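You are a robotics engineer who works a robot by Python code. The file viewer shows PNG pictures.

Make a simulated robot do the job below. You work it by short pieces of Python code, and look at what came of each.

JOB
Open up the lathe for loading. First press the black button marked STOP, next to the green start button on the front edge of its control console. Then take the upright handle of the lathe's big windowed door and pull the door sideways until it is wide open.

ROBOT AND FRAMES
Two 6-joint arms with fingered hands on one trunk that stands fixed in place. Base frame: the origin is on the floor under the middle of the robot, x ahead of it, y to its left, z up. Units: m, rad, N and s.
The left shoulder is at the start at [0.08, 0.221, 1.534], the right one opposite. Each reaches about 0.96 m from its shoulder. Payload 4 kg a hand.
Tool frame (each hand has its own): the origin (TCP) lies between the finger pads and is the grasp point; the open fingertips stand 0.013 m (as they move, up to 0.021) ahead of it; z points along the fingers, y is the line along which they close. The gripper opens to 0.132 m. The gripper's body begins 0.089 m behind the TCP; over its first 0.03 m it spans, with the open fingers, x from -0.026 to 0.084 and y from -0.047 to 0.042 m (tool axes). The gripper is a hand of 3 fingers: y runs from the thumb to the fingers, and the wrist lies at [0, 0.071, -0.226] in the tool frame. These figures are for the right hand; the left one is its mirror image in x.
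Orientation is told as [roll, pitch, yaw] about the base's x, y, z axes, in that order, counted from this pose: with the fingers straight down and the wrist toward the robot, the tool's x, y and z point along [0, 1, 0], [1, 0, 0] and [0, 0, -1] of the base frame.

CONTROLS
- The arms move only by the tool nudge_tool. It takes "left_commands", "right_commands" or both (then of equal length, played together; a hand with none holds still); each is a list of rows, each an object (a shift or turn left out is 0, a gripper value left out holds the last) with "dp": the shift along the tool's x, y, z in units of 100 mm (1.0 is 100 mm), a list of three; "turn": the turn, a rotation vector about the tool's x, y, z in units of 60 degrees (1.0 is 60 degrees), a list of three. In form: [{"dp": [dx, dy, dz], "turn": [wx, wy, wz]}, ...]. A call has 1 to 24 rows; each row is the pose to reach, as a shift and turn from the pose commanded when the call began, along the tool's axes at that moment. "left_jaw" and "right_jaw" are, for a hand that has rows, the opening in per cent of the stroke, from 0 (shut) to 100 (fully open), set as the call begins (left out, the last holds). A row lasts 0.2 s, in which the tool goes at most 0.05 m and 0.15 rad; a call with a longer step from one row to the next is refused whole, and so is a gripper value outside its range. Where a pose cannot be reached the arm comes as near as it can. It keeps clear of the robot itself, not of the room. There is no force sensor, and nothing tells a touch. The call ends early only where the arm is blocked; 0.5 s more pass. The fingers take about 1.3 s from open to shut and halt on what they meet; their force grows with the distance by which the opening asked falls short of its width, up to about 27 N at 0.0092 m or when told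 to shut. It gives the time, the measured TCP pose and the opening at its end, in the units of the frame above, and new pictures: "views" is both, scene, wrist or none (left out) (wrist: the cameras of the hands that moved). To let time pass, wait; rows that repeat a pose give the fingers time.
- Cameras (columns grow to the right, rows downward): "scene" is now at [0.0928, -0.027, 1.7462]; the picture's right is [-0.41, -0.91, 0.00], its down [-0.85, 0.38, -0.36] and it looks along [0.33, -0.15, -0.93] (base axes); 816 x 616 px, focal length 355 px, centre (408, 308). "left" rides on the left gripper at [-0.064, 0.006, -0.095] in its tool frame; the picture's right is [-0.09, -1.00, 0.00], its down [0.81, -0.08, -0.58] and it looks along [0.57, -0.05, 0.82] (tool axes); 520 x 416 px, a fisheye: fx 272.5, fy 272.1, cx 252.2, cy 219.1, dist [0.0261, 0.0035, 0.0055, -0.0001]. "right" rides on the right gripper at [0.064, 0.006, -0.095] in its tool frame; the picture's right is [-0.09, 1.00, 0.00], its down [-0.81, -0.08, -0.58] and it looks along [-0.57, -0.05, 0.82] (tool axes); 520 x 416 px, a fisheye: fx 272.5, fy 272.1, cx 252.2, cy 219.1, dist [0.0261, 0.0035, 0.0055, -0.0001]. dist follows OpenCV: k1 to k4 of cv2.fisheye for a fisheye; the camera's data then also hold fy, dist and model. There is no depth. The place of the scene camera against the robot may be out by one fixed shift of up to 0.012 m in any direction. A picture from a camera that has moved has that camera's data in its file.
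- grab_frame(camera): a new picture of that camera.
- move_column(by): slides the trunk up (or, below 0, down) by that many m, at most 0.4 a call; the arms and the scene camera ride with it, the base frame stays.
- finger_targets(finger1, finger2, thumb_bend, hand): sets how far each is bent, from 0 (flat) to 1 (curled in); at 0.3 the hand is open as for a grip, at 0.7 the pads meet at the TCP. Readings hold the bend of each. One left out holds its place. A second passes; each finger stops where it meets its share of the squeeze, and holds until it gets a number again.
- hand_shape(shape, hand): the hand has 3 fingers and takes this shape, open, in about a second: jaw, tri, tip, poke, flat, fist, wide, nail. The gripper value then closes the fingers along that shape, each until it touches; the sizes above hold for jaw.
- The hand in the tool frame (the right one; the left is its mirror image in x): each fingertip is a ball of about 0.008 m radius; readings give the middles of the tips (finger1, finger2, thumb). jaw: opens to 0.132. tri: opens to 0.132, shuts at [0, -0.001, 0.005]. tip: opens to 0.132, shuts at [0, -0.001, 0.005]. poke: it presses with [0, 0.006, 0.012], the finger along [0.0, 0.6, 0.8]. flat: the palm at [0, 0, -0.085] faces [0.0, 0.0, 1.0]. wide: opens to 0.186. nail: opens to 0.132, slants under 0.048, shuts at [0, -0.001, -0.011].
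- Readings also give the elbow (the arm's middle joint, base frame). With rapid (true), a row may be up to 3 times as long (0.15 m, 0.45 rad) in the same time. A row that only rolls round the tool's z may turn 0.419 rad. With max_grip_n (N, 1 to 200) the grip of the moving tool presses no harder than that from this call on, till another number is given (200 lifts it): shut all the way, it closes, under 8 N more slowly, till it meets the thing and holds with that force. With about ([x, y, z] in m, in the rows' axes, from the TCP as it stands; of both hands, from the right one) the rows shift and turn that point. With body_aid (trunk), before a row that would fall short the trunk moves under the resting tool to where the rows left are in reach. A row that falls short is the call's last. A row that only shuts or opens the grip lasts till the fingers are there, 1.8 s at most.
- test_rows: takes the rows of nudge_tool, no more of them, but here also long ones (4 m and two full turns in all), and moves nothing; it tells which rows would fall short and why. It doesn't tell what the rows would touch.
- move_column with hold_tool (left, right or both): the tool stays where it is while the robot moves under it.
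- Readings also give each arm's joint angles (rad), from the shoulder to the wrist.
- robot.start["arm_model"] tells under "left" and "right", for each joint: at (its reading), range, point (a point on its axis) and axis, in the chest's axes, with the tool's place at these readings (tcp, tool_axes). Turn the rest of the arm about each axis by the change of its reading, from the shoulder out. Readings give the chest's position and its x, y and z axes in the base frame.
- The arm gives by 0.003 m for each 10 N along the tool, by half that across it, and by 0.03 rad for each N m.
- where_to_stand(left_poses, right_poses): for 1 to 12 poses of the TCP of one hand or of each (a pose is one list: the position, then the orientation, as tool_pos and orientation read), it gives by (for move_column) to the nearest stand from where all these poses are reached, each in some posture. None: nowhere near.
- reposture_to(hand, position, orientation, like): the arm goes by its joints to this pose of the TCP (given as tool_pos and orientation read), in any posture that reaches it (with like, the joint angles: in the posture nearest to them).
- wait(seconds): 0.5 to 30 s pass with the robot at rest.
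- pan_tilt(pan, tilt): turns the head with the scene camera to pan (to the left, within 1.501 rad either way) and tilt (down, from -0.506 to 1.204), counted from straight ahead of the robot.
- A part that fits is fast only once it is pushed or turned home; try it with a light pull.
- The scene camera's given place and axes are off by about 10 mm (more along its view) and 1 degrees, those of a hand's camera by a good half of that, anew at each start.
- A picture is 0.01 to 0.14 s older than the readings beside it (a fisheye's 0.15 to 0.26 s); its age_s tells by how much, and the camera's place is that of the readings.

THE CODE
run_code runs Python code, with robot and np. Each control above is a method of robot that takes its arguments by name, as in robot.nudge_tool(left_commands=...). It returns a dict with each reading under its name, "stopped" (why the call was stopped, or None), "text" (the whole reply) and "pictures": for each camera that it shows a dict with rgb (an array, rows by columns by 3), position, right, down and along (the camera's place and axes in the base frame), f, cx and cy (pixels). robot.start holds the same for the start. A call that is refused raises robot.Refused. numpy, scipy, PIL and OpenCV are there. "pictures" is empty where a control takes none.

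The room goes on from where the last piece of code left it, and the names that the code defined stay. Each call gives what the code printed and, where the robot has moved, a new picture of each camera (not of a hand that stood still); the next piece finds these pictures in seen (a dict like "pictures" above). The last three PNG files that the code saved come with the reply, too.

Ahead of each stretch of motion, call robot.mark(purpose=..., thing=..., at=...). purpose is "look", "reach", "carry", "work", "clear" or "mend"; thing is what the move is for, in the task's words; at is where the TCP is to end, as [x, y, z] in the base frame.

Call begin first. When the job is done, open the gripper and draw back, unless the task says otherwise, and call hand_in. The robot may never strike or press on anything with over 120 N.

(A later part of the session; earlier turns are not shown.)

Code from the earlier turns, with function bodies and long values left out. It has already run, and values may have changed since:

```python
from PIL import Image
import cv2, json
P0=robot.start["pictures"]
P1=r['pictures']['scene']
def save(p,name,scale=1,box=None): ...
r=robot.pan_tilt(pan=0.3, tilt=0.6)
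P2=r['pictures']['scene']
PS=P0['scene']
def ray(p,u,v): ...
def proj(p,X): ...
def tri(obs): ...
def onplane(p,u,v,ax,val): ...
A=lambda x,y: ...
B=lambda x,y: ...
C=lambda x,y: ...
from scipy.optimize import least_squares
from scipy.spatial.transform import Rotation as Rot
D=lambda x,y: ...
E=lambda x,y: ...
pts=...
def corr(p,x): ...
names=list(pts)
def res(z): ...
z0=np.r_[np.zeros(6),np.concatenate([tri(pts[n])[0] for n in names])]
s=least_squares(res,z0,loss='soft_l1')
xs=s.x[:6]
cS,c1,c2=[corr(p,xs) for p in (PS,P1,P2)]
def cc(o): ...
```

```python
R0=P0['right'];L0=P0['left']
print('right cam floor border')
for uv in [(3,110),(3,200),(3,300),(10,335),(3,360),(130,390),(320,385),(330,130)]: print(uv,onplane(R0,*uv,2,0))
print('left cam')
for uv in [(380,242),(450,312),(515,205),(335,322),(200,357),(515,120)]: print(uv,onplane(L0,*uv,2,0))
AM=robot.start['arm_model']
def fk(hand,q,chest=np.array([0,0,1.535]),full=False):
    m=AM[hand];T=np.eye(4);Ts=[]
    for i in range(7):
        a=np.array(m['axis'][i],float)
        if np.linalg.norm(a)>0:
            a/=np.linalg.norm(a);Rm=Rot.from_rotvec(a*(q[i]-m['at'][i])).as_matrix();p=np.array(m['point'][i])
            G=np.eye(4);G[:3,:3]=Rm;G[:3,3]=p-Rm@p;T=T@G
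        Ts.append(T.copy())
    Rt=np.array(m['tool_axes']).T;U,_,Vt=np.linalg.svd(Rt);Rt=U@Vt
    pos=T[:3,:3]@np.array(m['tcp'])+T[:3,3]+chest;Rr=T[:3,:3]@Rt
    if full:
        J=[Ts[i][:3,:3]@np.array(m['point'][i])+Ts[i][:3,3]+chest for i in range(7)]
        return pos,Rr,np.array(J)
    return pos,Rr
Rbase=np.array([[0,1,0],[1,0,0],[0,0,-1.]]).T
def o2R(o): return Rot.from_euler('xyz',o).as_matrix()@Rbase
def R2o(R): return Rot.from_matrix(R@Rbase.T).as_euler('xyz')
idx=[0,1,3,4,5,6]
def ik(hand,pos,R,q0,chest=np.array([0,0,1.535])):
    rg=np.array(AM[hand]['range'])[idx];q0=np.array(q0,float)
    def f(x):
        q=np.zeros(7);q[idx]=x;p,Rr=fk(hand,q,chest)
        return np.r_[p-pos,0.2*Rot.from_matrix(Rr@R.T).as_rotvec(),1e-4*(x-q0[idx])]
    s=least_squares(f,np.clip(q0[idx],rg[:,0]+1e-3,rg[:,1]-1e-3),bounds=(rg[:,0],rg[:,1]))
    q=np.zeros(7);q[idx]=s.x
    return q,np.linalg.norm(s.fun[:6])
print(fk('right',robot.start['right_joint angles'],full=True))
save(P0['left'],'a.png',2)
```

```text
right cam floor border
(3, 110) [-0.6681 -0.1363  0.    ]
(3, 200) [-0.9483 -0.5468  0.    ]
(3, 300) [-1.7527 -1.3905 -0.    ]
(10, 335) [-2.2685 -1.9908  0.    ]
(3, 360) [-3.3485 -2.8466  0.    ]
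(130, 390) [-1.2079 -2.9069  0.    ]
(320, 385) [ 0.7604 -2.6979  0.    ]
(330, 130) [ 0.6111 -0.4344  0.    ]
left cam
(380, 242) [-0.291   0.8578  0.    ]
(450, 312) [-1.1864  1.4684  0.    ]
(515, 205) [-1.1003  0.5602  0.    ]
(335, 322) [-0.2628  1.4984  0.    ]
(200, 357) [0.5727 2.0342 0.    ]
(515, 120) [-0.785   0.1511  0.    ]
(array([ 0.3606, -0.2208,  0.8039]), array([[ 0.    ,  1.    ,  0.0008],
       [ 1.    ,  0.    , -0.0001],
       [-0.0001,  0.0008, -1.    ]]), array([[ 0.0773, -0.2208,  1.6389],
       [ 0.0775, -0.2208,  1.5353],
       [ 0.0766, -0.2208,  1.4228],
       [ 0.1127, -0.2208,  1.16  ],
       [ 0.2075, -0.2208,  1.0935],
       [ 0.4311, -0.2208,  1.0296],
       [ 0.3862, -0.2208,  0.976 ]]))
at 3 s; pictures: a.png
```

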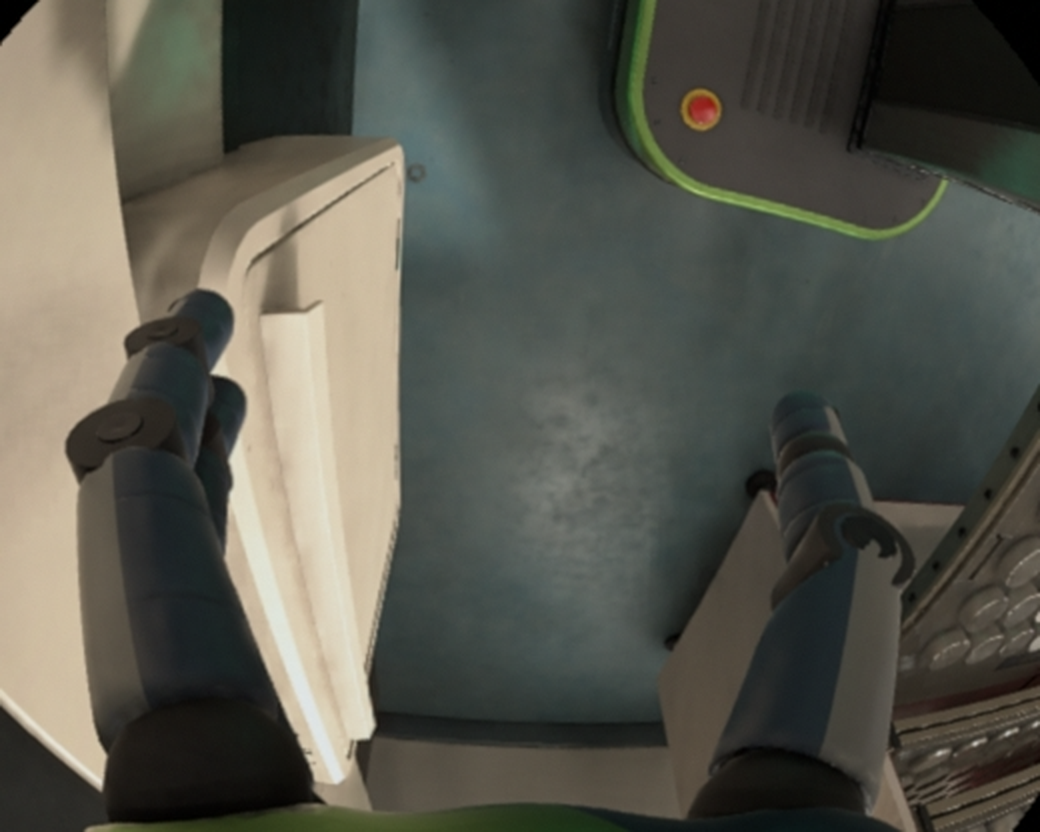

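```python
def pressR(alpha,rho,d=np.array([1.,0,0])):
    a,r=np.radians(alpha),np.radians(rho)
    d=d/np.linalg.norm(d); side=np.array([0,1.,0]); side=side-d*(side@d); side/=np.linalg.norm(side); up=np.cross(d,side)
    lat=side*np.sin(r)+up*np.cos(r)
    z=np.cos(a)*d-np.sin(a)*lat; y=np.sin(a)*d+np.cos(a)*lat
    return np.array([np.cross(y,z),y,z]).T
rgR=np.array(AM['right']['range'])
def margin(q): return min(min(q[i]-rgR[i,0],rgR[i,1]-q[i]) for i in idx)
for yb in (-0.46,-0.55,-0.65,-0.8):
    print('yb',yb)
    for al,rho in [(20,45),(20,70),(20,90),(37,60),(37,90),(20,110),(37,0),(55,0),(37,30)]:
        R=pressR(al,rho);out=''
        for fam,seeds in (('B',[[-0.8,-1.0,0,1.2,s,w,0] for s in(-1,0,1) for w in (1,)]),('F',[[1.7,0,0,1.6,0,-1.5,1.5],[1.7,0,0,1.6,0,-1.5,-1.5]])):
            best=min((ik('right',np.array([0.11,yb,1.055]),R,s0) for s0 in seeds),key=lambda t:t[1])
            out+=f" {fam}: "+(f"{np.round(best[0][idx],2)} m={margin(best[0]):.2f}" if best[1]<1e-3 else f"no {best[1]:.3f}")
        print(al,rho,out)
```

```text
yb -0.46
20 45  B: no 0.081 F: no 0.090
20 70  B: no 0.042 F: no 0.102
20 90  B: no 0.012 F: no 0.106
37 60  B: no 0.043 F: no 0.061
37 90  B: [-0.42 -1.11  1.85  1.71  1.7  -2.3 ] m=0.05 F: no 0.068
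20 110  B: [-0.59 -1.08  1.57  1.46  1.85 -2.26] m=0.07 F: no 0.102
37 0  B: no 0.161 F: no 0.022
55 0  B: no 0.159 F: [ 1.73 -0.32  2.34 -0.1  -2.   -1.77] m=0.01
37 30  B: no 0.099 F: no 0.043
yb -0.55
20 45  B: no 0.097 F: no 0.069
20 70  B: no 0.057 F: no 0.081
20 90  B: no 0.025 F: no 0.084
37 60  B: no 0.069 F: no 0.041
37 90  B: no 0.009 F: no 0.048
20 110  B: [-0.89 -1.13  1.46  1.8   1.96 -2.09] m=0.02 F: no 0.081
37 0  B: no 0.167 F: no 0.003
55 0  B: no 0.198 F: no 0.004
37 30  B: no 0.133 F: no 0.024
yb -0.65
20 45  B: no 0.099 F: no 0.045
20 70  B: no 0.065 F: no 0.056
20 90  B: no 0.033 F: no 0.059
37 60  B: no 0.093 F: no 0.019
37 90  B: no 0.028 F: no 0.026
20 110  B: no 0.001 F: no 0.056
37 0  B: no 0.125 F: [ 1.81  0.18  1.71  0.24 -1.94 -1.73] m=0.06
55 0  B: no 0.143 F: [ 1.66  0.18  1.82 -0.1  -1.99 -1.7 ] m=0.02
37 30  B: no 0.152 F: no 0.003
yb -0.8
20 45  B: no 0.056 F: no 0.008
20 70  B: no 0.040 F: no 0.018
20 90  B: no 0.014 F: no 0.020
37 60  B: no 0.085 F: [ 1.82  0.12  1.52  0.67 -0.75 -2.24] m=0.05
37 90  B: no 0.027 F: [ 1.84  0.1   1.25  1.95 -0.54  2.7 ] m=0.03
20 110  B: [-1.23 -1.01  0.59  2.31  1.6  -1.43] m=0.14 F: no 0.018
37 0  B: no 0.041 F: [ 1.75  0.61  1.07  0.22 -1.72 -1.72] m=0.12
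55 0  B: no 0.061 F: [ 1.64  0.58  1.21 -0.09 -1.78 -1.66] m=0.22
37 30  B: no 0.093 F: [ 1.79  0.31  1.46  0.34 -1.32 -1.86] m=0.08
at 3 s; pictures: none, as the robot has not moved
```

```python
import time
t0=time.time()
for yb in (-0.46,-0.58,-0.72):
  for dz in (0.045,-0.25):
    ch=np.array([0,0,1.535+dz]);found=[]
    for al in (15,30,45):
      for rho in ((90,105,120,135) if dz>0 else (0,90,180,225,270,315)):
        R=pressR(al,rho)
        seeds=[[-0.8,-1.0,0,1.4,1.6,1.7,-2.1]] if dz>0 else [[1.7,0,0,1.6,s,w,0] for s in (-1,1) for w in (-1.3,1.3)]
        best=min((ik('right',np.array([0.11,yb,1.055]),R,s0,ch) for s0 in seeds),key=lambda t:t[1])
        if best[1]<1e-3: found.append((round(margin(best[0]),2),al,rho,np.round(best[0][idx],2).tolist()))
    print(yb,dz)
    for f in sorted(found,reverse=True)[:6]: print('   ',f)
print(time.time()-t0)
```

```text
-0.46 0.045
    (np.float64(0.19), 45, 90, [-0.36, -0.96, 1.7, 1.78, 1.76, -2.29])
    (np.float64(0.15), 30, 105, [-0.51, -0.94, 1.44, 1.58, 1.85, -2.19])
    (np.float64(0.13), 15, 105, [-0.61, -1.02, 1.42, 1.47, 1.76, -2.13])
    (np.float64(0.11), 30, 90, [-0.47, -1.05, 1.64, 1.67, 1.64, -2.17])
    (np.float64(0.04), 15, 120, [-0.66, -0.94, 1.25, 1.41, 1.96, -2.23])
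    (np.float64(0.04), 15, 90, [-0.59, -1.11, 1.56, 1.55, 1.56, -2.03])
-0.46 -0.25
-0.58 0.045
    (np.float64(0.08), 15, 105, [-0.95, -1.07, 1.23, 1.86, 1.83, -1.89])
    (np.float64(0.02), 30, 105, [-0.98, -1.01, 1.31, 2.1, 1.98, -1.93])
    (np.float64(0.02), 30, 90, [-0.96, -1.13, 1.52, 2.15, 1.8, -1.9])
    (np.float64(0.0), 15, 120, [-0.98, -0.97, 1.04, 1.84, 2.01, -1.97])
-0.58 -0.25
    (np.float64(0.08), 45, 180, [1.78, -0.02, 1.52, -0.09, 1.67, -1.36])
-0.72 0.045
    (np.float64(0.18), 30, 120, [-1.22, -0.76, 0.45, 2.47, 1.82, -1.55])
    (np.float64(0.15), 15, 105, [-1.15, -1.0, 0.76, 2.13, 1.66, -1.52])
    (np.float64(0.14), 30, 105, [-1.2, -1.01, 0.96, 2.42, 1.77, -1.63])
    (np.float64(0.08), 45, 105, [-1.31, -1.0, 1.07, 2.79, 1.9, -1.62])
    (np.float64(0.04), 45, 120, [-1.33, -0.75, 0.57, 2.83, 1.92, -1.56])
    (np.float64(0.01), 15, 90, [-1.15, -1.14, 1.0, 2.1, 1.5, -1.46])
-0.72 -0.25
    (np.float64(0.14), 45, 180, [1.73, 0.39, 0.97, -0.09, 1.79, -1.44])
    (np.float64(0.05), 30, 180, [1.82, 0.39, 1.08, -0.34, 1.75, -1.37])
    (np.float64(0.04), 45, 90, [1.83, -0.13, 2.25, 0.61, -0.64, -2.08])
25.182443380355835
at 3 s; pictures: none, as the robot has not moved
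```

```python
def boxd(P,lo,hi):
    d=np.maximum(np.maximum(np.array(lo)-P,P-np.array(hi)),0);return np.linalg.norm(d,axis=-1)
def polyd(P,poly,y0,y1):
    pl=np.array(poly,np.float32)
    dxz=np.array([max(0,-cv2.pointPolygonTest(pl*1000,(float(p[0]*1000),float(p[2]*1000)),True))/1000 for p in P])
    dy=np.maximum(np.maximum(y0-P[:,1],P[:,1]-y1),0);return np.hypot(dxz,dy)
CON=[(0.405,1.015),(0.405,1.64),(0.26,1.64),(0.297,1.6),(0.297,1.2),(0.06,1.09),(0.06,1.015)]
def body(hand,q,ch,yhi=0.082,ylo=-0.084):
    p,R,J=fk(hand,q,ch,True);S=[]
    for t in np.linspace(0,1,6): S.append((*(J[1]*(1-t)+J[3]*t),0.065))
    for t in np.linspace(0,1,7): S.append((*(J[3]*(1-t)+J[5]*t),0.055))
    for t in np.linspace(0,1,4): S.append((*(J[5]*(1-t)+(p+R@[0,0,-0.11])*t),0.048))
    sx=1 if hand=='right' else -1
    S.append((*(p+R@[0.064*sx,0.006,-0.105]),0.03))
    for x in(-0.02,0.02):
        for y in (ylo+0.008,0,yhi-0.008):
            for z in(-0.08,-0.04,0.005): S.append((*(p+R@[x,y,z]),0.008))
    return np.array(S)
def clear(hand,q,ch,**k):
    S=body(hand,q,ch,**k);P=S[:,:3];r=S[:,3]
    return dict(con=(polyd(P,CON,-0.87,-0.39)-r).min(),tower=(boxd(P,(0.405,-0.205,1.15),(0.5,-0.14,1.6))-r).min(),lathe=(0.474-P[:,0]-r).min())
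def cur(r,hand): return np.array(r[hand+'_tool_pos']),o2R(r[hand+'_orientation'])
def rows(poses,p0,R0):
    return [dict(dp=(R0.T@(p-p0)/0.1).tolist(),turn=(Rot.from_matrix(R0.T@R).as_rotvec()/(np.pi/3)).tolist()) for p,R in poses]
def steps(poses,p0,R0):
    a=[(p0,R0)]+list(poses)
    return max(np.linalg.norm(a[i+1][0]-a[i][0]) for i in range(len(poses))),max(Rot.from_matrix(a[i][1].T@a[i+1][1]).magnitude() for i in range(len(poses)))
ch0=np.array([0.0015,0,1.5345])
qs=np.array([0,-0.009,0,1.3,0,-1.99,0])
qe,e=ik('right',np.array([-0.03,-0.43,1.0]),pressR(35,98),[-0.2,-1.0,0,1.5,-1.64,-1.7,0.94],ch0);print(qe,e)
N=22
sm=lambda t:(lambda u:u*u*(3-2*u))(np.clip(t,0,1))
path=[]
for i in range(1,N+1):
    t=i/N; ta=0.5*t+0.5*sm(t)
    q=qs+(qe-qs)*ta
    q[0]=qe[0]*sm((t-0.7)/0.3)
    tw=np.clip((ta-0.1)/0.9,0,1)
    q[4]=qe[4]*tw;q[6]=qe[6]*tw
    q[5]=qs[5]+(qe[5]-qs[5])*ta+0.25*np.sin(np.pi*ta)
    p,R,J=fk('right',q,ch0,True);path.append((p,R))
    print(i,p,J[5],J[3],{k:round(v,3) for k,v in clear('right',q,ch0).items()})
p0,Rr0=cur(r,'right');print(steps(path,p0,Rr0))
rw=rows(path,p0,Rr0)
print(robot.test_rows(right_commands=rw)['text'])
```

```text
[-0.0929 -1.0481  0.      1.3064 -1.7706 -1.6573  1.2774] 3.525043708917739e-08
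1 [ 0.349  -0.2208  0.794 ] [ 0.419  -0.2208  1.0199] [ 0.1041 -0.2208  1.1587] {'con': np.float64(0.11), 'tower': np.float64(0.06), 'lathe': np.float64(-0.0)}
2 [ 0.3326 -0.2208  0.7831] [ 0.4021 -0.2208  1.0091] [ 0.0919 -0.2208  1.1581] {'con': np.float64(0.111), 'tower': np.float64(0.074), 'lathe': np.float64(0.017)}
3 [ 0.313  -0.2208  0.7712] [ 0.382  -0.2208  0.9973] [ 0.0776 -0.2208  1.1579] {'con': np.float64(0.113), 'tower': np.float64(0.092), 'lathe': np.float64(0.037)}
4 [ 0.2905 -0.2411  0.7596] [ 0.3589 -0.2208  0.985 ] [ 0.0616 -0.2208  1.1583] {'con': np.float64(0.114), 'tower': np.float64(0.112), 'lathe': np.float64(0.06)}
5 [ 0.2658 -0.2671  0.7507] [ 0.333  -0.2208  0.9726] [ 0.044  -0.2208  1.1595] {'con': np.float64(0.114), 'tower': np.float64(0.135), 'lathe': np.float64(0.086)}
6 [ 0.2395 -0.294   0.7455] [ 0.3046 -0.2208  0.9607] [ 0.0253 -0.2208  1.1617] {'con': np.float64(0.114), 'tower': np.float64(0.16), 'lathe': np.float64(0.114)}
7 [ 0.2121 -0.3208  0.7444] [ 0.2739 -0.2208  0.9496] [ 0.0055 -0.2208  1.1651] {'con': np.float64(0.114), 'tower': np.float64(0.185), 'lathe': np.float64(0.145)}
8 [ 0.1843 -0.3465  0.7478] [ 0.2412 -0.2208  0.9398] [-0.0148 -0.2208  1.1697] {'con': np.float64(0.114), 'tower': np.float64(0.212), 'lathe': np.float64(0.178)}
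9 [ 0.1566 -0.3704  0.7556] [ 0.207  -0.2208  0.9316] [-0.0355 -0.2208  1.1757] {'con': np.float64(0.114), 'tower': np.float64(0.24), 'lathe': np.float64(0.212)}
10 [ 0.1295 -0.3917  0.7674] [ 0.1717 -0.2208  0.9252] [-0.0563 -0.2208  1.183 ] {'con': np.float64(0.114), 'tower': np.float64(0.261), 'lathe': np.float64(0.247)}
11 [ 0.1037 -0.4101  0.7829] [ 0.1358 -0.2208  0.9209] [-0.0768 -0.2208  1.1916] {'con': np.float64(0.114), 'tower': np.float64(0.261), 'lathe': np.float64(0.283)}
12 [ 0.0794 -0.4251  0.8014] [ 0.0996 -0.2208  0.9187] [-0.0967 -0.2208  1.2013] {'con': np.float64(0.116), 'tower': np.float64(0.261), 'lathe': np.float64(0.312)}
13 [ 0.057  -0.4366  0.8223] [ 0.0637 -0.2208  0.9186] [-0.1159 -0.2208  1.2121] {'con': np.float64(0.11), 'tower': np.float64(0.261), 'lathe': np.float64(0.33)}
14 [ 0.0369 -0.4447  0.8448] [ 0.0287 -0.2208  0.9206] [-0.134  -0.2208  1.2238] {'con': np.float64(0.105), 'tower': np.float64(0.261), 'lathe': np.float64(0.33)}
15 [ 0.0192 -0.4492  0.8683] [-0.0052 -0.2208  0.9243] [-0.1509 -0.2208  1.2361] {'con': np.float64(0.103), 'tower': np.float64(0.261), 'lathe': np.float64(0.33)}
16 [ 0.0044 -0.4507  0.8919] [-0.0373 -0.2211  0.9297] [-0.1664 -0.2213  1.2487] {'con': np.float64(0.091), 'tower': np.float64(0.261), 'lathe': np.float64(0.33)}
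17 [-0.006  -0.4502  0.9148] [-0.0674 -0.2228  0.9363] [-0.1804 -0.2244  1.2614] {'con': np.float64(0.076), 'tower': np.float64(0.261), 'lathe': np.float64(0.33)}
18 [-0.013  -0.4481  0.9363] [-0.095  -0.2264  0.9439] [-0.1928 -0.2295  1.2738] {'con': np.float64(0.057), 'tower': np.float64(0.261), 'lathe': np.float64(0.33)}
19 [-0.0178 -0.4447  0.956 ] [-0.1197 -0.2314  0.9518] [-0.2034 -0.2357  1.2856] {'con': np.float64(0.041), 'tower': np.float64(0.261), 'lathe': np.float64(0.33)}
20 [-0.0217 -0.4404  0.9734] [-0.1412 -0.2369  0.9598] [-0.2123 -0.242   1.2965] {'con': np.float64(0.032), 'tower': np.float64(0.261), 'lathe': np.float64(0.33)}
21 [-0.0255 -0.4354  0.9881] [-0.1595 -0.2417  0.9673] [-0.2195 -0.2469  1.3061] {'con': np.float64(0.032), 'tower': np.float64(0.261), 'lathe': np.float64(0.33)}
22 [-0.03 -0.43  1.  ] [-0.1743 -0.2445  0.9739] [-0.2253 -0.2492  1.3142] {'con': np.float64(0.04), 'tower': np.float64(0.261), 'lathe': np.float64(0.33)}
(np.float64(0.03831886340806508), 0.1257838184867694)
every row is in reach
right fingertips at the last pose, as now bent (base frame): [[0.015, -0.375, 0.979], [0.015, -0.371, 1.003], [-0.071, -0.493, 1.008]]
at 3 s; pictures: scene
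```

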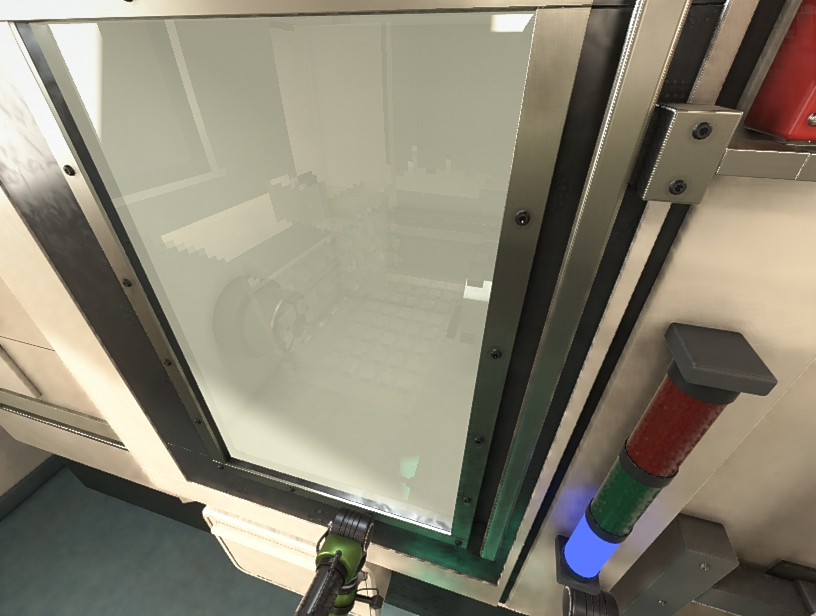

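```python
qe,e=ik('right',np.array([-0.035,-0.43,0.96]),pressR(35,98),qe,ch0);print(qe,e)
N=20
path=[];cl=[]
for i in range(1,N+1):
    t=i/N; ta=0.5*t+0.5*sm(t)
    q=qs+(qe-qs)*ta
    q[0]=qe[0]*sm((t-0.7)/0.3)
    tw=np.clip((ta-0.07)/0.93,0,1)
    q[4]=qe[4]*tw;q[6]=qe[6]*tw
    q[5]=qs[5]+(qe[5]-qs[5])*ta+0.2*np.sin(np.pi*ta)
    p,R,J=fk('right',q,ch0,True);path.append((p,R));cl.append(clear('right',q,ch0)['con'])
print(np.round(cl,3),steps(path,p0,Rr0))
rw=rows(path,p0,Rr0)
tt=robot.test_rows(right_commands=rw)['text'];print(tt)
if tt.startswith('every row') and min(cl)>0.04:
    robot.mark(purpose="reach", thing="black STOP button", at=path[-1][0].tolist())
    r=robot.nudge_tool(right_commands=rw,views='wrist')
    print(r['text'])
    H1=r['pictures']['right'];save(H1,'a.png',2.5)
```

```text
[-0.0911 -0.9225  0.      1.0785 -1.7627 -1.6769  1.3783] 3.619288840678676e-08
[0.11  0.111 0.113 0.114 0.114 0.114 0.114 0.114 0.114 0.115 0.116 0.121
 0.118 0.119 0.105 0.09  0.075 0.064 0.059 0.06 ] (np.float64(0.04185078695624208), 0.13888221418550967)
every row is in reach
right fingertips at the last pose, as now bent (base frame): [[0.011, -0.375, 0.939], [0.01, -0.371, 0.963], [-0.076, -0.493, 0.968]]
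t: 8.0
left_tool_pos: [0.3624, 0.2208, 0.8023]
left_orientation: [0.0, 0.0, 0.0]
left_grip_width: 0.1318
left_shape: jaw
left_bend: [0.3, 0.3, 0.3]
left_fingertips: [[-0.0118, 0.0737, 0.0057], [0.0117, 0.0736, 0.0055], [0.0003, -0.0752, 0.0046]]
left_joint angles: [-0.002, -0.005, 0.0, 1.293, 0.0, -1.988, 0.002]
left_elbow: [0.1159, 0.2184, 1.1609]
right_tool_pos: [-0.0361, -0.4294, 0.9582]
right_orientation: [-1.651, 0.112, 0.957]
right_grip_width: 0.132
right_shape: jaw
right_bend: [0.3, 0.3, 0.3]
right_fingertips: [[0.0121, 0.0742, 0.0045], [-0.0125, 0.074, 0.0046], [-0.0003, -0.0751, 0.0036]]
right_joint angles: [-0.089, -0.918, 0.0, 1.068, -1.765, -1.677, 1.388]
right_elbow: [-0.1942, -0.2445, 1.2775]
right joints allow a turn about the tool's z of: [1.396, -0.524]
trunk travel left (down, up): [-0.787, 0.053]
chest position: [0.0002, -0.0001, 1.5342]
chest axes: [[1.0, 0.0, 0.0003], [0.0, 1.0, 0.0002], [-0.0003, -0.0002, 1.0]]
head pan, tilt: [0.298, 0.6]
at 8 s; pictures: scene, right, a.png
```

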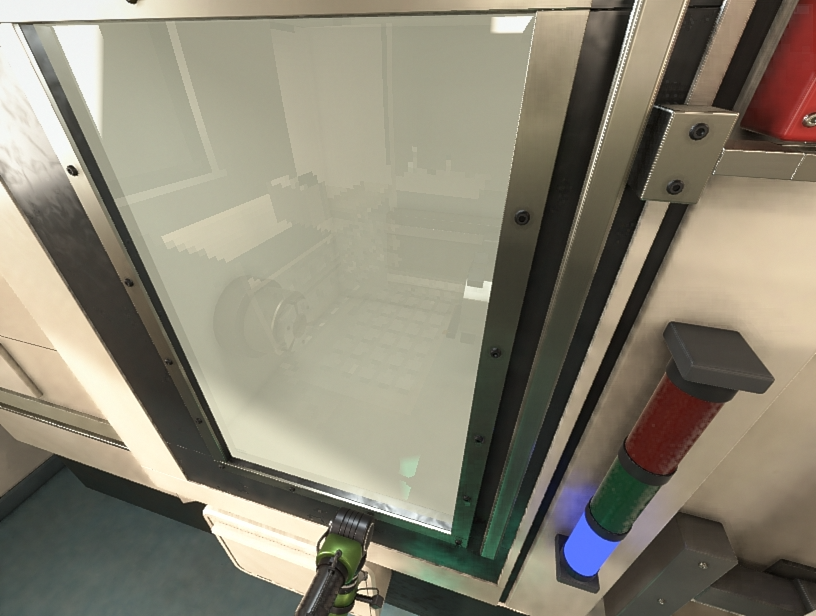

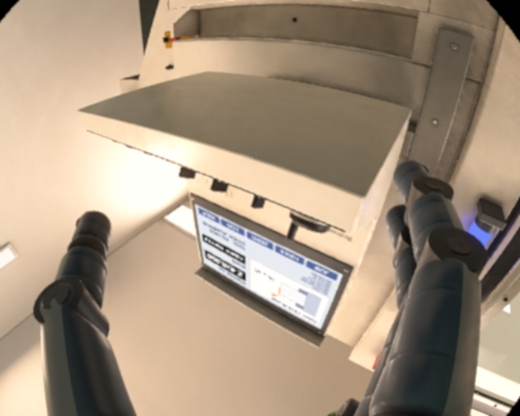

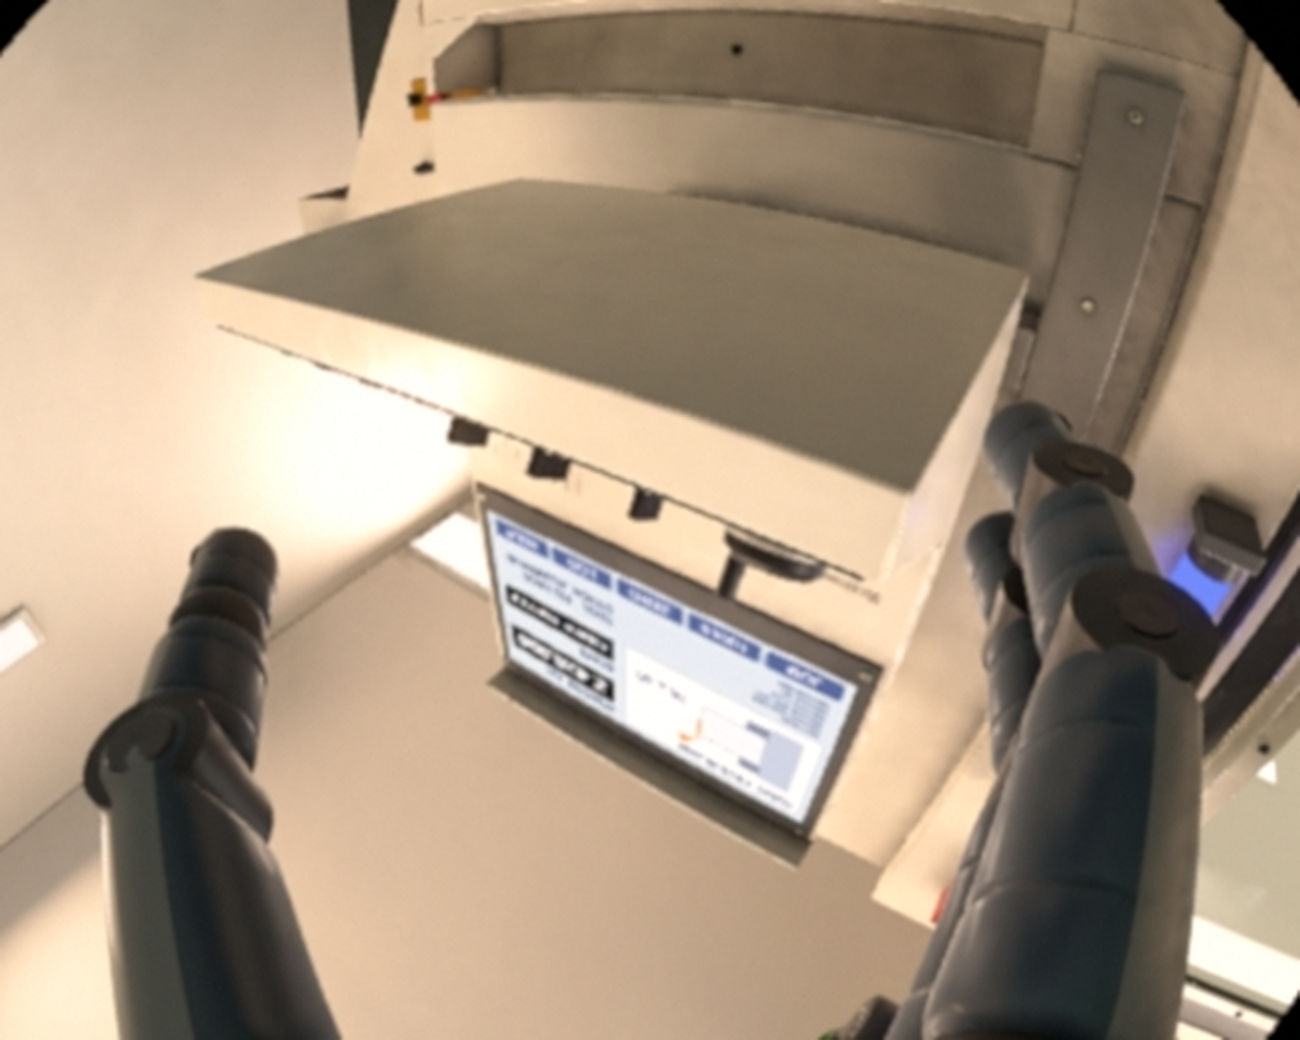

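```python
F=lambda x,y:(H1,x/2.5-.5,y/2.5-.5)
for n,o in dict(FL=F(905,492),FR=F(197,275),BL=F(1028,277),BR=F(520,178)).items(): print(n,onplane(*o,2,1.021))
for n,o in dict(FL=F(905,492),FLtop=F(880,580),BL=F(1028,277),visor=F(797,868),topback=F(875,862)).items(): print(n,onplane(*o,1,-0.393))
print('mountscrew',tri([F(1087,305),cc(A(555,1505)),cc(B(974,684))]))
print('mountscrew3',tri([F(1135,116),cc(B(950,780)),cc(C(893,1220))]))
print('conscrew',tri([F(864,676),cc(D(388,669)),cc(E(323,961))]))
print('conscrewR',tri([F(481,492),cc(E(706,569))]))
print('backbot',tri([F(1028,277),cc(D(55,872)),cc(E(141,1202))]))
print('visorL',tri([F(797,868),cc(E(456,400))]))
print('visorR',tri([F(488,683),cc(E(930,104))]))
im=Image.fromarray(H1['rgb']).crop((60,90,380,260)).rotate(180).resize((1600,850),Image.BICUBIC);im.save('a.png')
```

```text
FL [ 0.1056 -0.4062  1.021 ]
FR [ 0.1009 -0.9736  1.021 ]
BL [ 0.5325 -0.4004  1.021 ]
BR [ 0.5206 -0.9819  1.021 ]
FL [-0.0012 -0.393   0.956 ]
FLtop [ 0.0039 -0.393   0.9819]
BL [ 0.3072 -0.393   0.9746]
visor [ 0.335  -0.393   1.7657]
topback [-0.1998 -0.393   0.7386]
mountscrew (array([ 0.4838, -0.3498,  1.0194]), [[-2.3, 0.2], [-1.2, -0.4], [-1.1, 0.8]])
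mountscrew3 (array([ 0.4844, -0.3501,  0.8624]), [[-1.8, 0.1], [-0.7, 0.3], [-0.2, 0.6]])
conscrew (array([ 0.2996, -0.4157,  1.3268]), [[-1.5, 0.4], [-1.6, 0.3], [-0.7, 0.3]])
conscrewR (array([ 0.302 , -0.8671,  1.3259]), [[-1.1, 0.7], [-1.6, 0.2]])
backbot (array([ 0.4118, -0.4009,  0.9981]), [[-2.6, 0.2], [-1.1, 0.4], [-0.6, 0.8]])
visorL (array([ 0.2639, -0.3931,  1.6334]), [[-1.2, 0.6], [-3.7, 1.2]])
visorR (array([ 0.2647, -0.8733,  1.6341]), [[-1.1, 0.9], [-3.2, 0.6]])
at 8 s; pictures: a.png
```

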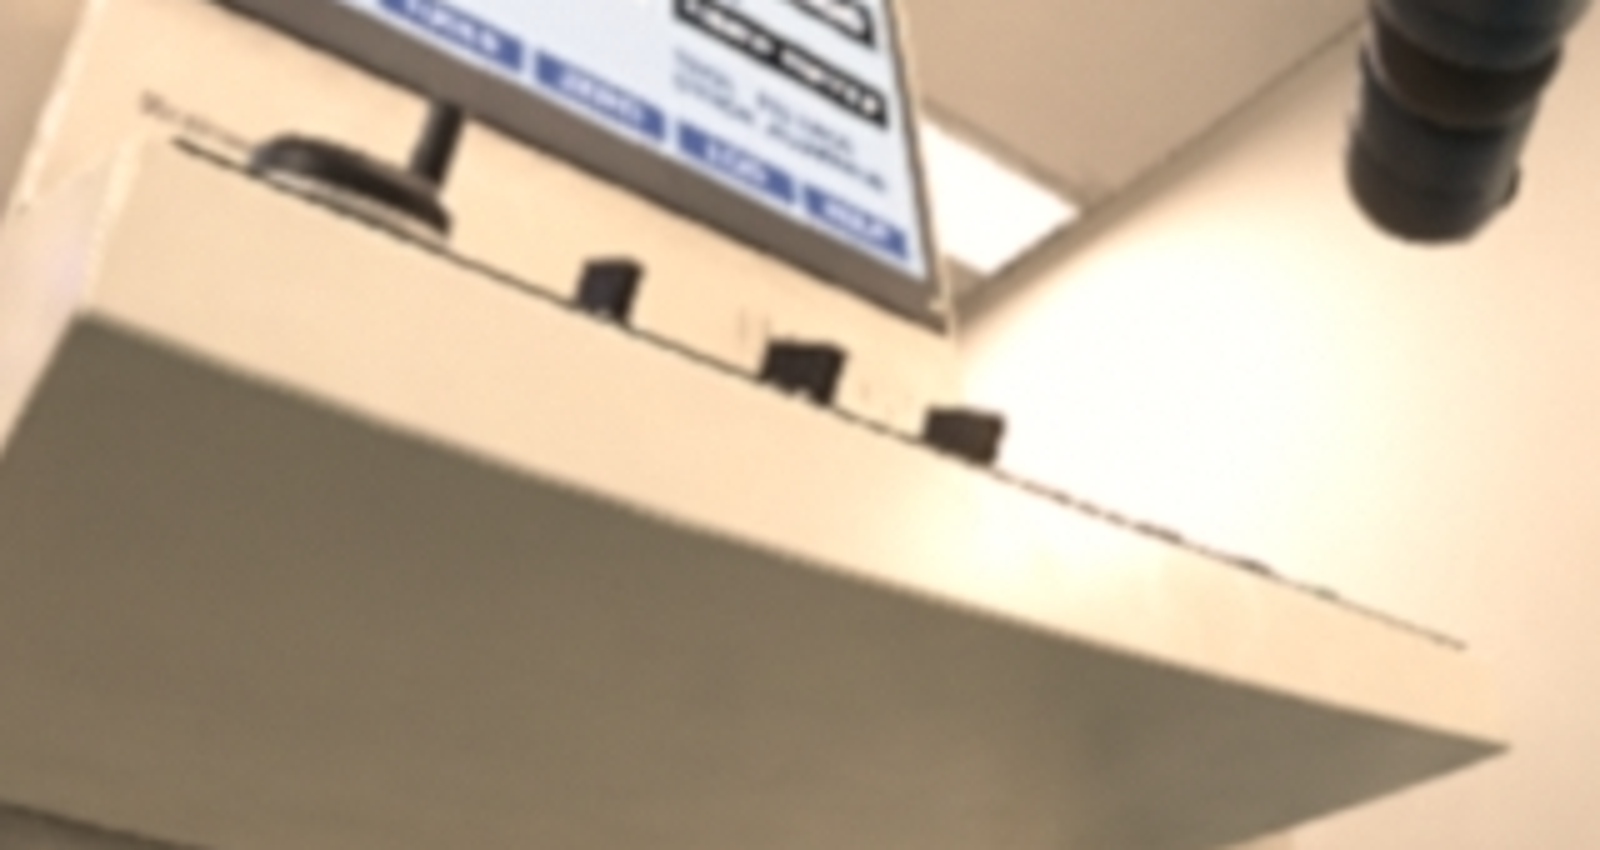

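```python
for n,o in dict(FL=F(905,492),FR=F(197,275),BL=F(1028,277),BR=F(520,178)).items(): print(n,onplane(*o,2,0.998))
G=lambda x,y:(H1,60+(1600-x)/5-.5,90+(850-y)/5-.5)
for n,o in dict(plateL=G(175,142),plateR=G(1466,648),FLtop=G(135,140)).items(): print(n,onplane(*o,0,0.068))
for n,o in dict(b0=G(1060,497),b1=G(1155,531),b2=G(1245,565),b3=G(1325,594),k1=G(612,260),k2=G(805,343),k3=G(965,410),crank=G(445,102),wheelL=G(250,165),wheelR=G(450,220)).items(): print(n,onplane(*o,0,0.08),onplane(*o,0,0.1))
for n,o in dict(kbtop=E(277,1150),kbedge=E(431,1340),S_kb=D(285,1075),S_kbtop=D(222,853)).items(): print(n,onplane(*cc(o),1,-0.399))
```

```text
FL [ 0.0678 -0.4015  0.998 ]
FR [ 0.0639 -0.8706  0.998 ]
BL [ 0.4207 -0.3967  0.998 ]
BR [ 0.4109 -0.8775  0.998 ]
plateL [ 0.068  -0.4063  1.0361]
plateR [ 0.068  -0.8671  1.0389]
FLtop [ 0.068  -0.3997  1.0331]
b0 [ 0.08   -0.6428  1.0476] [ 0.1    -0.6702  1.0642]
b1 [ 0.08   -0.6853  1.0485] [ 0.1    -0.7171  1.0652]
b2 [ 0.08   -0.7327  1.0487] [ 0.1    -0.7695  1.0654]
b3 [ 0.08   -0.7832  1.0493] [ 0.1    -0.8252  1.0661]
k1 [ 0.08   -0.5024  1.0623] [ 0.1    -0.5152  1.0804]
k2 [ 0.08   -0.5557  1.0624] [ 0.1    -0.5741  1.0805]
k3 [ 0.08   -0.6089  1.0627] [ 0.1    -0.6328  1.0809]
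crank [ 0.08   -0.4594  1.0843] [ 0.1    -0.4678  1.1047]
wheelL [ 0.08   -0.4228  1.0479] [ 0.1    -0.4273  1.0645]
wheelR [ 0.08   -0.4643  1.0549] [ 0.1    -0.4732  1.0722]
kbtop [ 0.3042 -0.399   1.183 ]
kbedge [ 0.1981 -0.399   1.1182]
S_kb [ 0.197  -0.399   1.1159]
S_kbtop [ 0.3062 -0.399   1.1832]
at 8 s; pictures: none, as the robot has not moved
```

```python
robot.mark(purpose="reach", thing="black STOP button", at=[0.06,-0.72,1.09])
r=robot.hand_shape(shape='poke',hand='right');print(r['text'])
g=robot.grab_frame(camera='right');H2=g['pictures']['right'];save(H2,'a.png',2)
```

```text
t: 9.6
left_tool_pos: [0.3625, 0.2208, 0.8022]
left_orientation: [0.0, 0.001, 0.0]
left_grip_width: 0.1318
left_shape: jaw
left_bend: [0.3, 0.3, 0.3]
left_fingertips: [[-0.0118, 0.0737, 0.0057], [0.0117, 0.0736, 0.0055], [0.0003, -0.0752, 0.0046]]
left_joint angles: [-0.002, -0.005, 0.0, 1.293, 0.0, -1.988, 0.002]
left_elbow: [0.1159, 0.2184, 1.1609]
right_tool_pos: [-0.0359, -0.4294, 0.9582]
right_orientation: [-1.652, 0.113, 0.955]
right_grip_width: 0.0001
right_shape: poke
right_bend: [0.74, 0.74, 0.72]
right_fingertips: [[0.012, 0.0135, -0.0206], [-0.0119, 0.0134, -0.0203], [-0.0001, 0.0256, -0.0123]]
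right_joint angles: [-0.089, -0.918, 0.0, 1.066, -1.763, -1.679, 1.388]
right_elbow: [-0.1924, -0.2422, 1.2775]
trunk travel left (down, up): [-0.787, 0.053]
chest position: [0.0005, 0.0, 1.5342]
chest axes: [[1.0, 0.0, 0.0001], [0.0, 1.0, 0.0002], [-0.0001, -0.0002, 1.0]]
head pan, tilt: [0.298, 0.6]
at 10 s; pictures: scene, right, a.png
```

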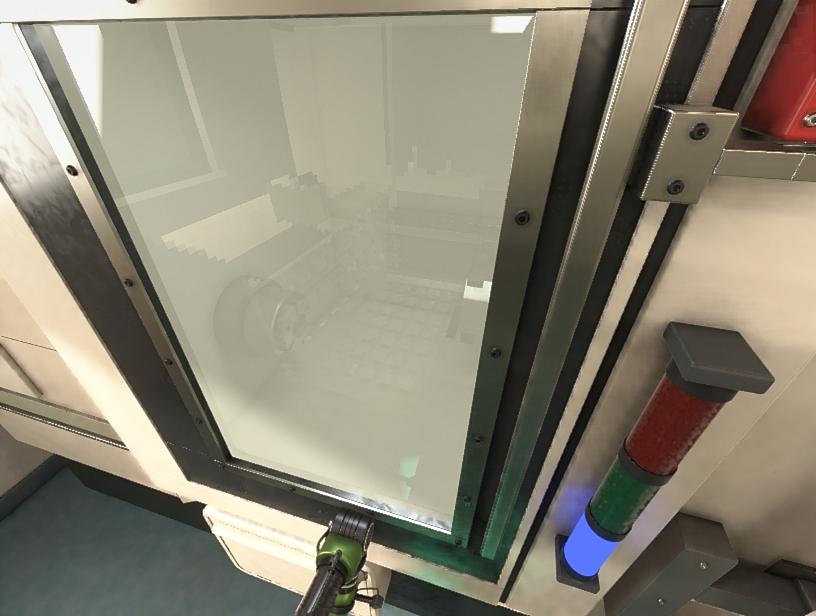

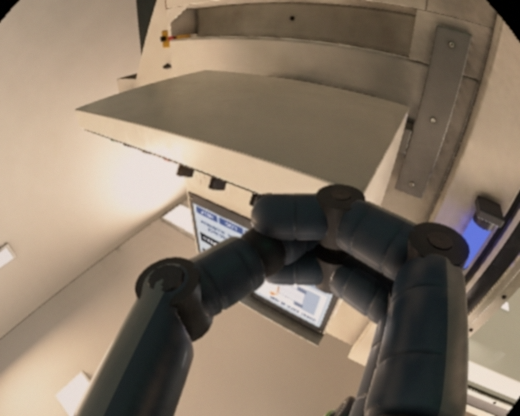

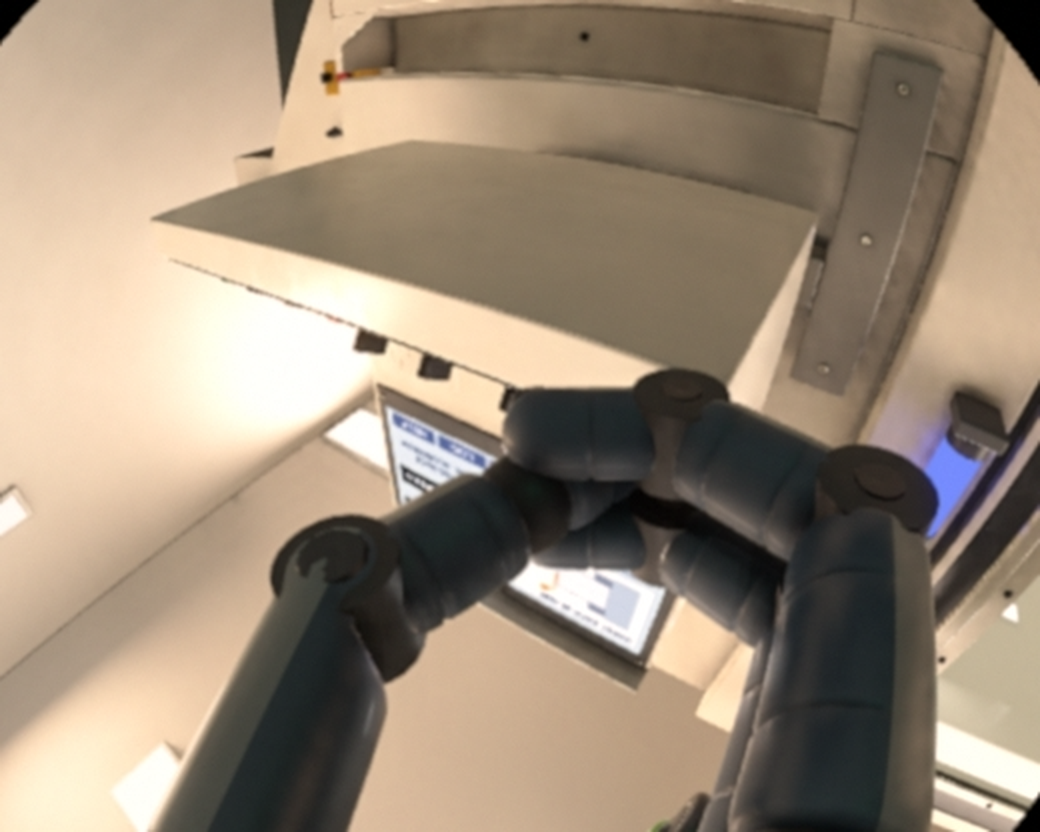

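```python
g=robot.grab_frame(camera='right');print(g['text']);print(g.keys())
H2=g['pictures']['right']
a=np.asarray(H2['rgb']).astype(float)/255
im=Image.fromarray((np.clip(a**0.5,0,1)*255).astype(np.uint8)).crop((100,150,500,416)).resize((1400,931),Image.BICUBIC);im.save('a.png')
pp,RR=cur(r,'right')
for t in r['right_fingertips']+[[0,0.006,0.012]]: print(t,(proj(H2,pp+RR@np.array(t))-[100,150])*3.5)
```

```text
taken
dict_keys(['stopped', 'text', 'taken', 'pictures'])
[0.012, 0.0135, -0.0206] [672.7837 205.6632]
[-0.0119, 0.0134, -0.0203] [672.2883 384.3068]
[-0.0001, 0.0256, -0.0123] [772.5102 248.0416]
[0, 0.006, 0.012] [586.2089 150.9131]
at 10 s; pictures: a.png
```

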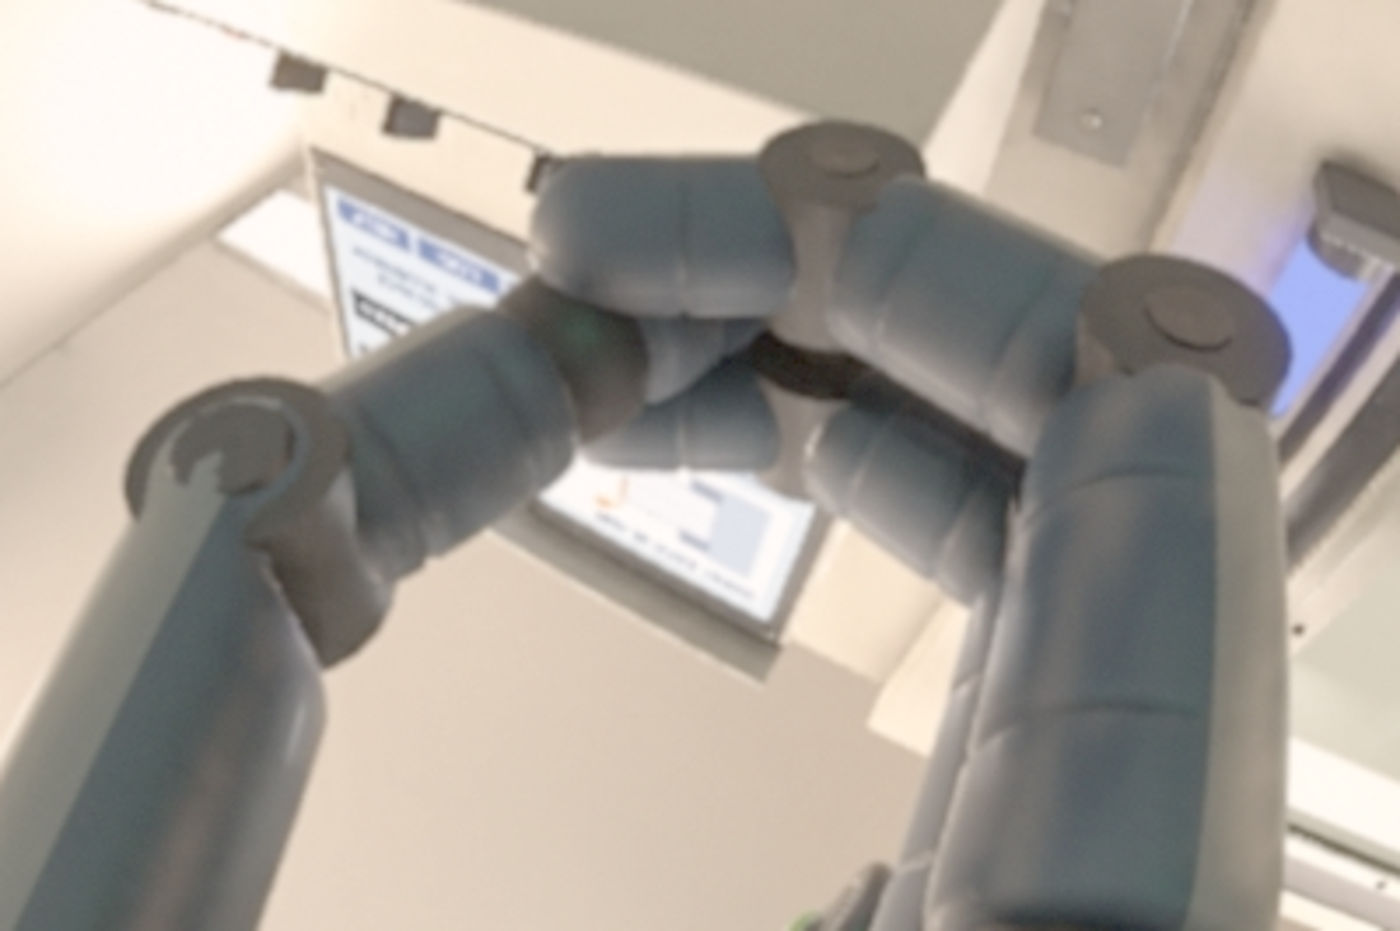

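```python
nrm=np.array([-np.sin(np.radians(32)),0,np.cos(np.radians(32))]);upsl=np.array([np.cos(np.radians(32)),0,np.sin(np.radians(32))])
CON=[(0.415,0.998),(0.415,1.635),(0.263,1.635),(0.30,1.6),(0.30,1.183),(0.066,1.037),(0.066,0.998)]
def fastik(pos,R,q0,ch,hand='right',it=40):
    rg=np.array(AM[hand]['range'])[idx];q=np.array(q0,float)
    for _ in range(it):
        p,Rr=fk(hand,q,ch);e=np.r_[pos-p,0.2*Rot.from_matrix(R@Rr.T).as_rotvec()]
        if np.linalg.norm(e)<1e-5:break
        Jm=jac(hand,q,ch,p);dq=Jm.T@np.linalg.solve(Jm@Jm.T+1e-5*np.eye(6),e)
        dq*=min(1,0.4/np.abs(dq).max());q[idx]+=dq
    return q,np.linalg.norm(e)
def rodr(a,t):
    K=np.array([[0,-a[2],a[1]],[a[2],0,-a[0]],[-a[1],a[0],0]]);return np.eye(3)+np.sin(t)*K+(1-np.cos(t))*K@K
MM={}
for h in('left','right'):
    m=AM[h];Rt=np.array(m['tool_axes']).T;U,_,Vt=np.linalg.svd(Rt)
    MM[h]=([np.array(a)/max(np.linalg.norm(a),1e-9) for a in m['axis']],[np.array(p) for p in m['point']],np.array(m['at']),np.array(m['tcp']),U@Vt)
def chain(hand,q,ch):
    ax,pt,at,tcp,Rt=MM[hand];R=np.eye(3);t=np.array(ch,float);As=[];Ps=[]
    for i in range(7):
        As.append(R@ax[i]);Ps.append(R@pt[i]+t)
        if i!=2:
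            Rm=rodr(ax[i],q[i]-at[i]);t=t+R@(pt[i]-Rm@pt[i]);R=R@Rm
    return R@tcp+t,R@Rt,np.array(Ps),np.array(As)
def fk(hand,q,chest=np.array([0,0,1.535]),full=False):
    p,R,P,_=chain(hand,q,chest);return (p,R,P) if full else (p,R)
def jac(hand,q,ch,p):
    _,_,P,As=chain(hand,q,ch);return np.array([np.r_[np.cross(As[i],p-P[i]),0.2*As[i]] for i in idx]).T
def Rfrom(az,dep,roll):
    az,dep,roll=np.radians([az,dep,roll])
    z=np.array([np.cos(dep)*np.cos(az),np.cos(dep)*np.sin(az),-np.sin(dep)])
    s=np.array([-np.sin(az),np.cos(az),0]);u=np.cross(z,s)
    y=s*np.sin(roll)+u*np.cos(roll);return np.array([np.cross(y,z),y,z]).T
fing=np.array([[x,y,z] for x in(-0.012,0.012) for y,z in((0.0135,-0.0206),(0.036,-0.021),(0.058,-0.04),(0.05,-0.065))])
ch1=np.array([0.0015,0,1.584])
tipT=np.array([0,-0.04,0.012])
for yb in (-0.67,-0.72,-0.77,-0.82):
    b=np.array([0.095,yb,1.068]);out=[]
    for az in(-30,-15,0,15):
      for dep in (15,25,35,45):
        for roll in (90,110,130,150,170):
            R=Rfrom(az,dep,roll);ms=[];q=np.array([-1.1,-1.0,0,0.8,-1.0,-1.7,1.5])
            for h in (0.025,-0.004):
                q,e=fastik(b+h*nrm-R@tipT,R,q,ch1,it=15);ms.append(margin(q) if e<1e-3 else -9)
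                if ms[-1]<0:break
            if min(ms)>0.0:
                P=b-0.004*nrm+(fing-tipT)@R.T
                out.append((round(min(ms),2),az,dep,roll,'off',round(np.degrees(np.arccos(-R[:,2]@nrm))),'fingclr',round(polyd(P,CON,-0.87,-0.4).min()-0.009,3),np.round(q[idx],2).tolist()))
    print(yb,len(out))
    for o in sorted(out,key=lambda o:o[5]-60*min(o[0],0.12))[:8]:print('  ',*o)
```

```text
-0.67 4
   0.02 0 25 170 off 33 fingclr 0.011 [-1.05, -0.98, 0.45, -1.79, -1.99, 0.69]
   0.03 0 15 150 off 43 fingclr 0.002 [-1.03, -0.9, 0.42, -1.58, -1.96, 1.05]
   0.01 -15 15 150 off 44 fingclr -0.009 [-1.0, -1.06, 0.92, -1.49, -1.91, 0.69]
   0.01 -30 15 170 off 48 fingclr -0.009 [-1.0, -1.04, 0.97, -1.47, -1.99, 0.25]
-0.72 5
   0.02 0 25 150 off 33 fingclr 0.007 [-1.08, -1.02, 0.49, -1.62, -1.81, 1.01]
   0.06 -15 15 150 off 44 fingclr -0.009 [-1.06, -0.99, 0.67, -1.37, -1.87, 0.87]
   0.03 0 15 130 off 43 fingclr 0.002 [-1.06, -1.01, 0.58, -1.47, -1.75, 1.29]
   0.01 15 15 110 off 44 fingclr 0.011 [-1.09, -1.01, 0.41, -1.64, -1.63, 1.73]
   0.04 -30 15 170 off 48 fingclr -0.009 [-1.06, -0.99, 0.77, -1.34, -1.95, 0.42]
-0.77 2
   0.1 -30 15 170 off 48 fingclr -0.009 [-1.12, -0.82, 0.31, -1.19, -1.85, 0.71]
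   0.03 -30 15 150 off 48 fingclr -0.009 [-1.13, -1.03, 0.82, -1.08, -1.82, 0.74]
-0.82 2
   0.04 -30 25 170 off 39 fingclr -0.007 [-1.15, -0.98, 0.46, -1.25, -1.68, 0.67]
   0.11 -30 15 150 off 48 fingclr -0.009 [-1.18, -0.9, 0.43, -1.0, -1.68, 0.95]
at 10 s; pictures: none, as the robot has not moved
```

```python
X,e=tri([(L0,350,54.5),(cS,356,451)]);print('estop',X,e)
X2,e=tri([(R0,153,57.5),(cS,419,421)]);print('dot',X2,e)
for uv in [(78,78),(60,0),(5,98)]: print(onplane(R0,*uv,2,X2[2]))
for uv in [(425,74),(440,0),(515,103)]: print(onplane(L0,*uv,2,X2[2]))
print(robot.where_to_stand(right_poses=[[0.09,-0.74,1.09,*R2o(Rfrom(0,65,0))]])['text'])
```

```text
estop [0.1462 0.1318 0.2515] [[0.1, 0.7], [0.3, -0.3]]
dot [ 0.1442 -0.1369  0.2557] [[-0.0, 0.4], [-0.2, 0.0]]
[-0.0657 -0.1352  0.2557]
[-0.0699  0.0741  0.2557]
[-0.3461 -0.111   0.2557]
[-0.0596  0.1269  0.2557]
[-0.0581 -0.069   0.2557]
[-0.4263  0.1036  0.2557]
by: 0.0
at 10 s; pictures: scene
```

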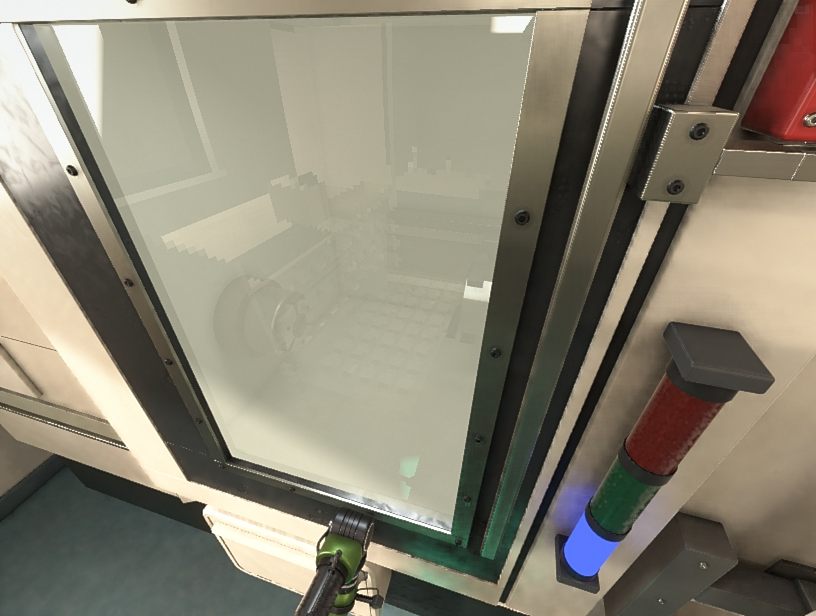

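```python
robot.mark(purpose="mend", thing="pressing finger for the black STOP button", at=r['right_tool_pos'])
r=robot.finger_targets(thumb_bend=0.58,hand='right')
for k in r:
    if k.startswith('right'):print(k,r[k])
```

```text
right_tool_pos [-0.0359, -0.4295, 0.9582]
right_orientation [-1.652, 0.113, 0.955]
right_grip_width 0.0021
right_shape fingers
right_bend [0.77, 0.77, 0.91]
right_fingertips [[0.0116, 0.0108, -0.0238], [-0.0121, 0.0119, -0.024], [-0.0002, 0.0228, -0.0171]]
right_joint angles [-0.089, -0.918, 0.0, 1.066, -1.763, -1.679, 1.388]
right_elbow [-0.1924, -0.2422, 1.2775]
at 11 s; pictures: scene
```

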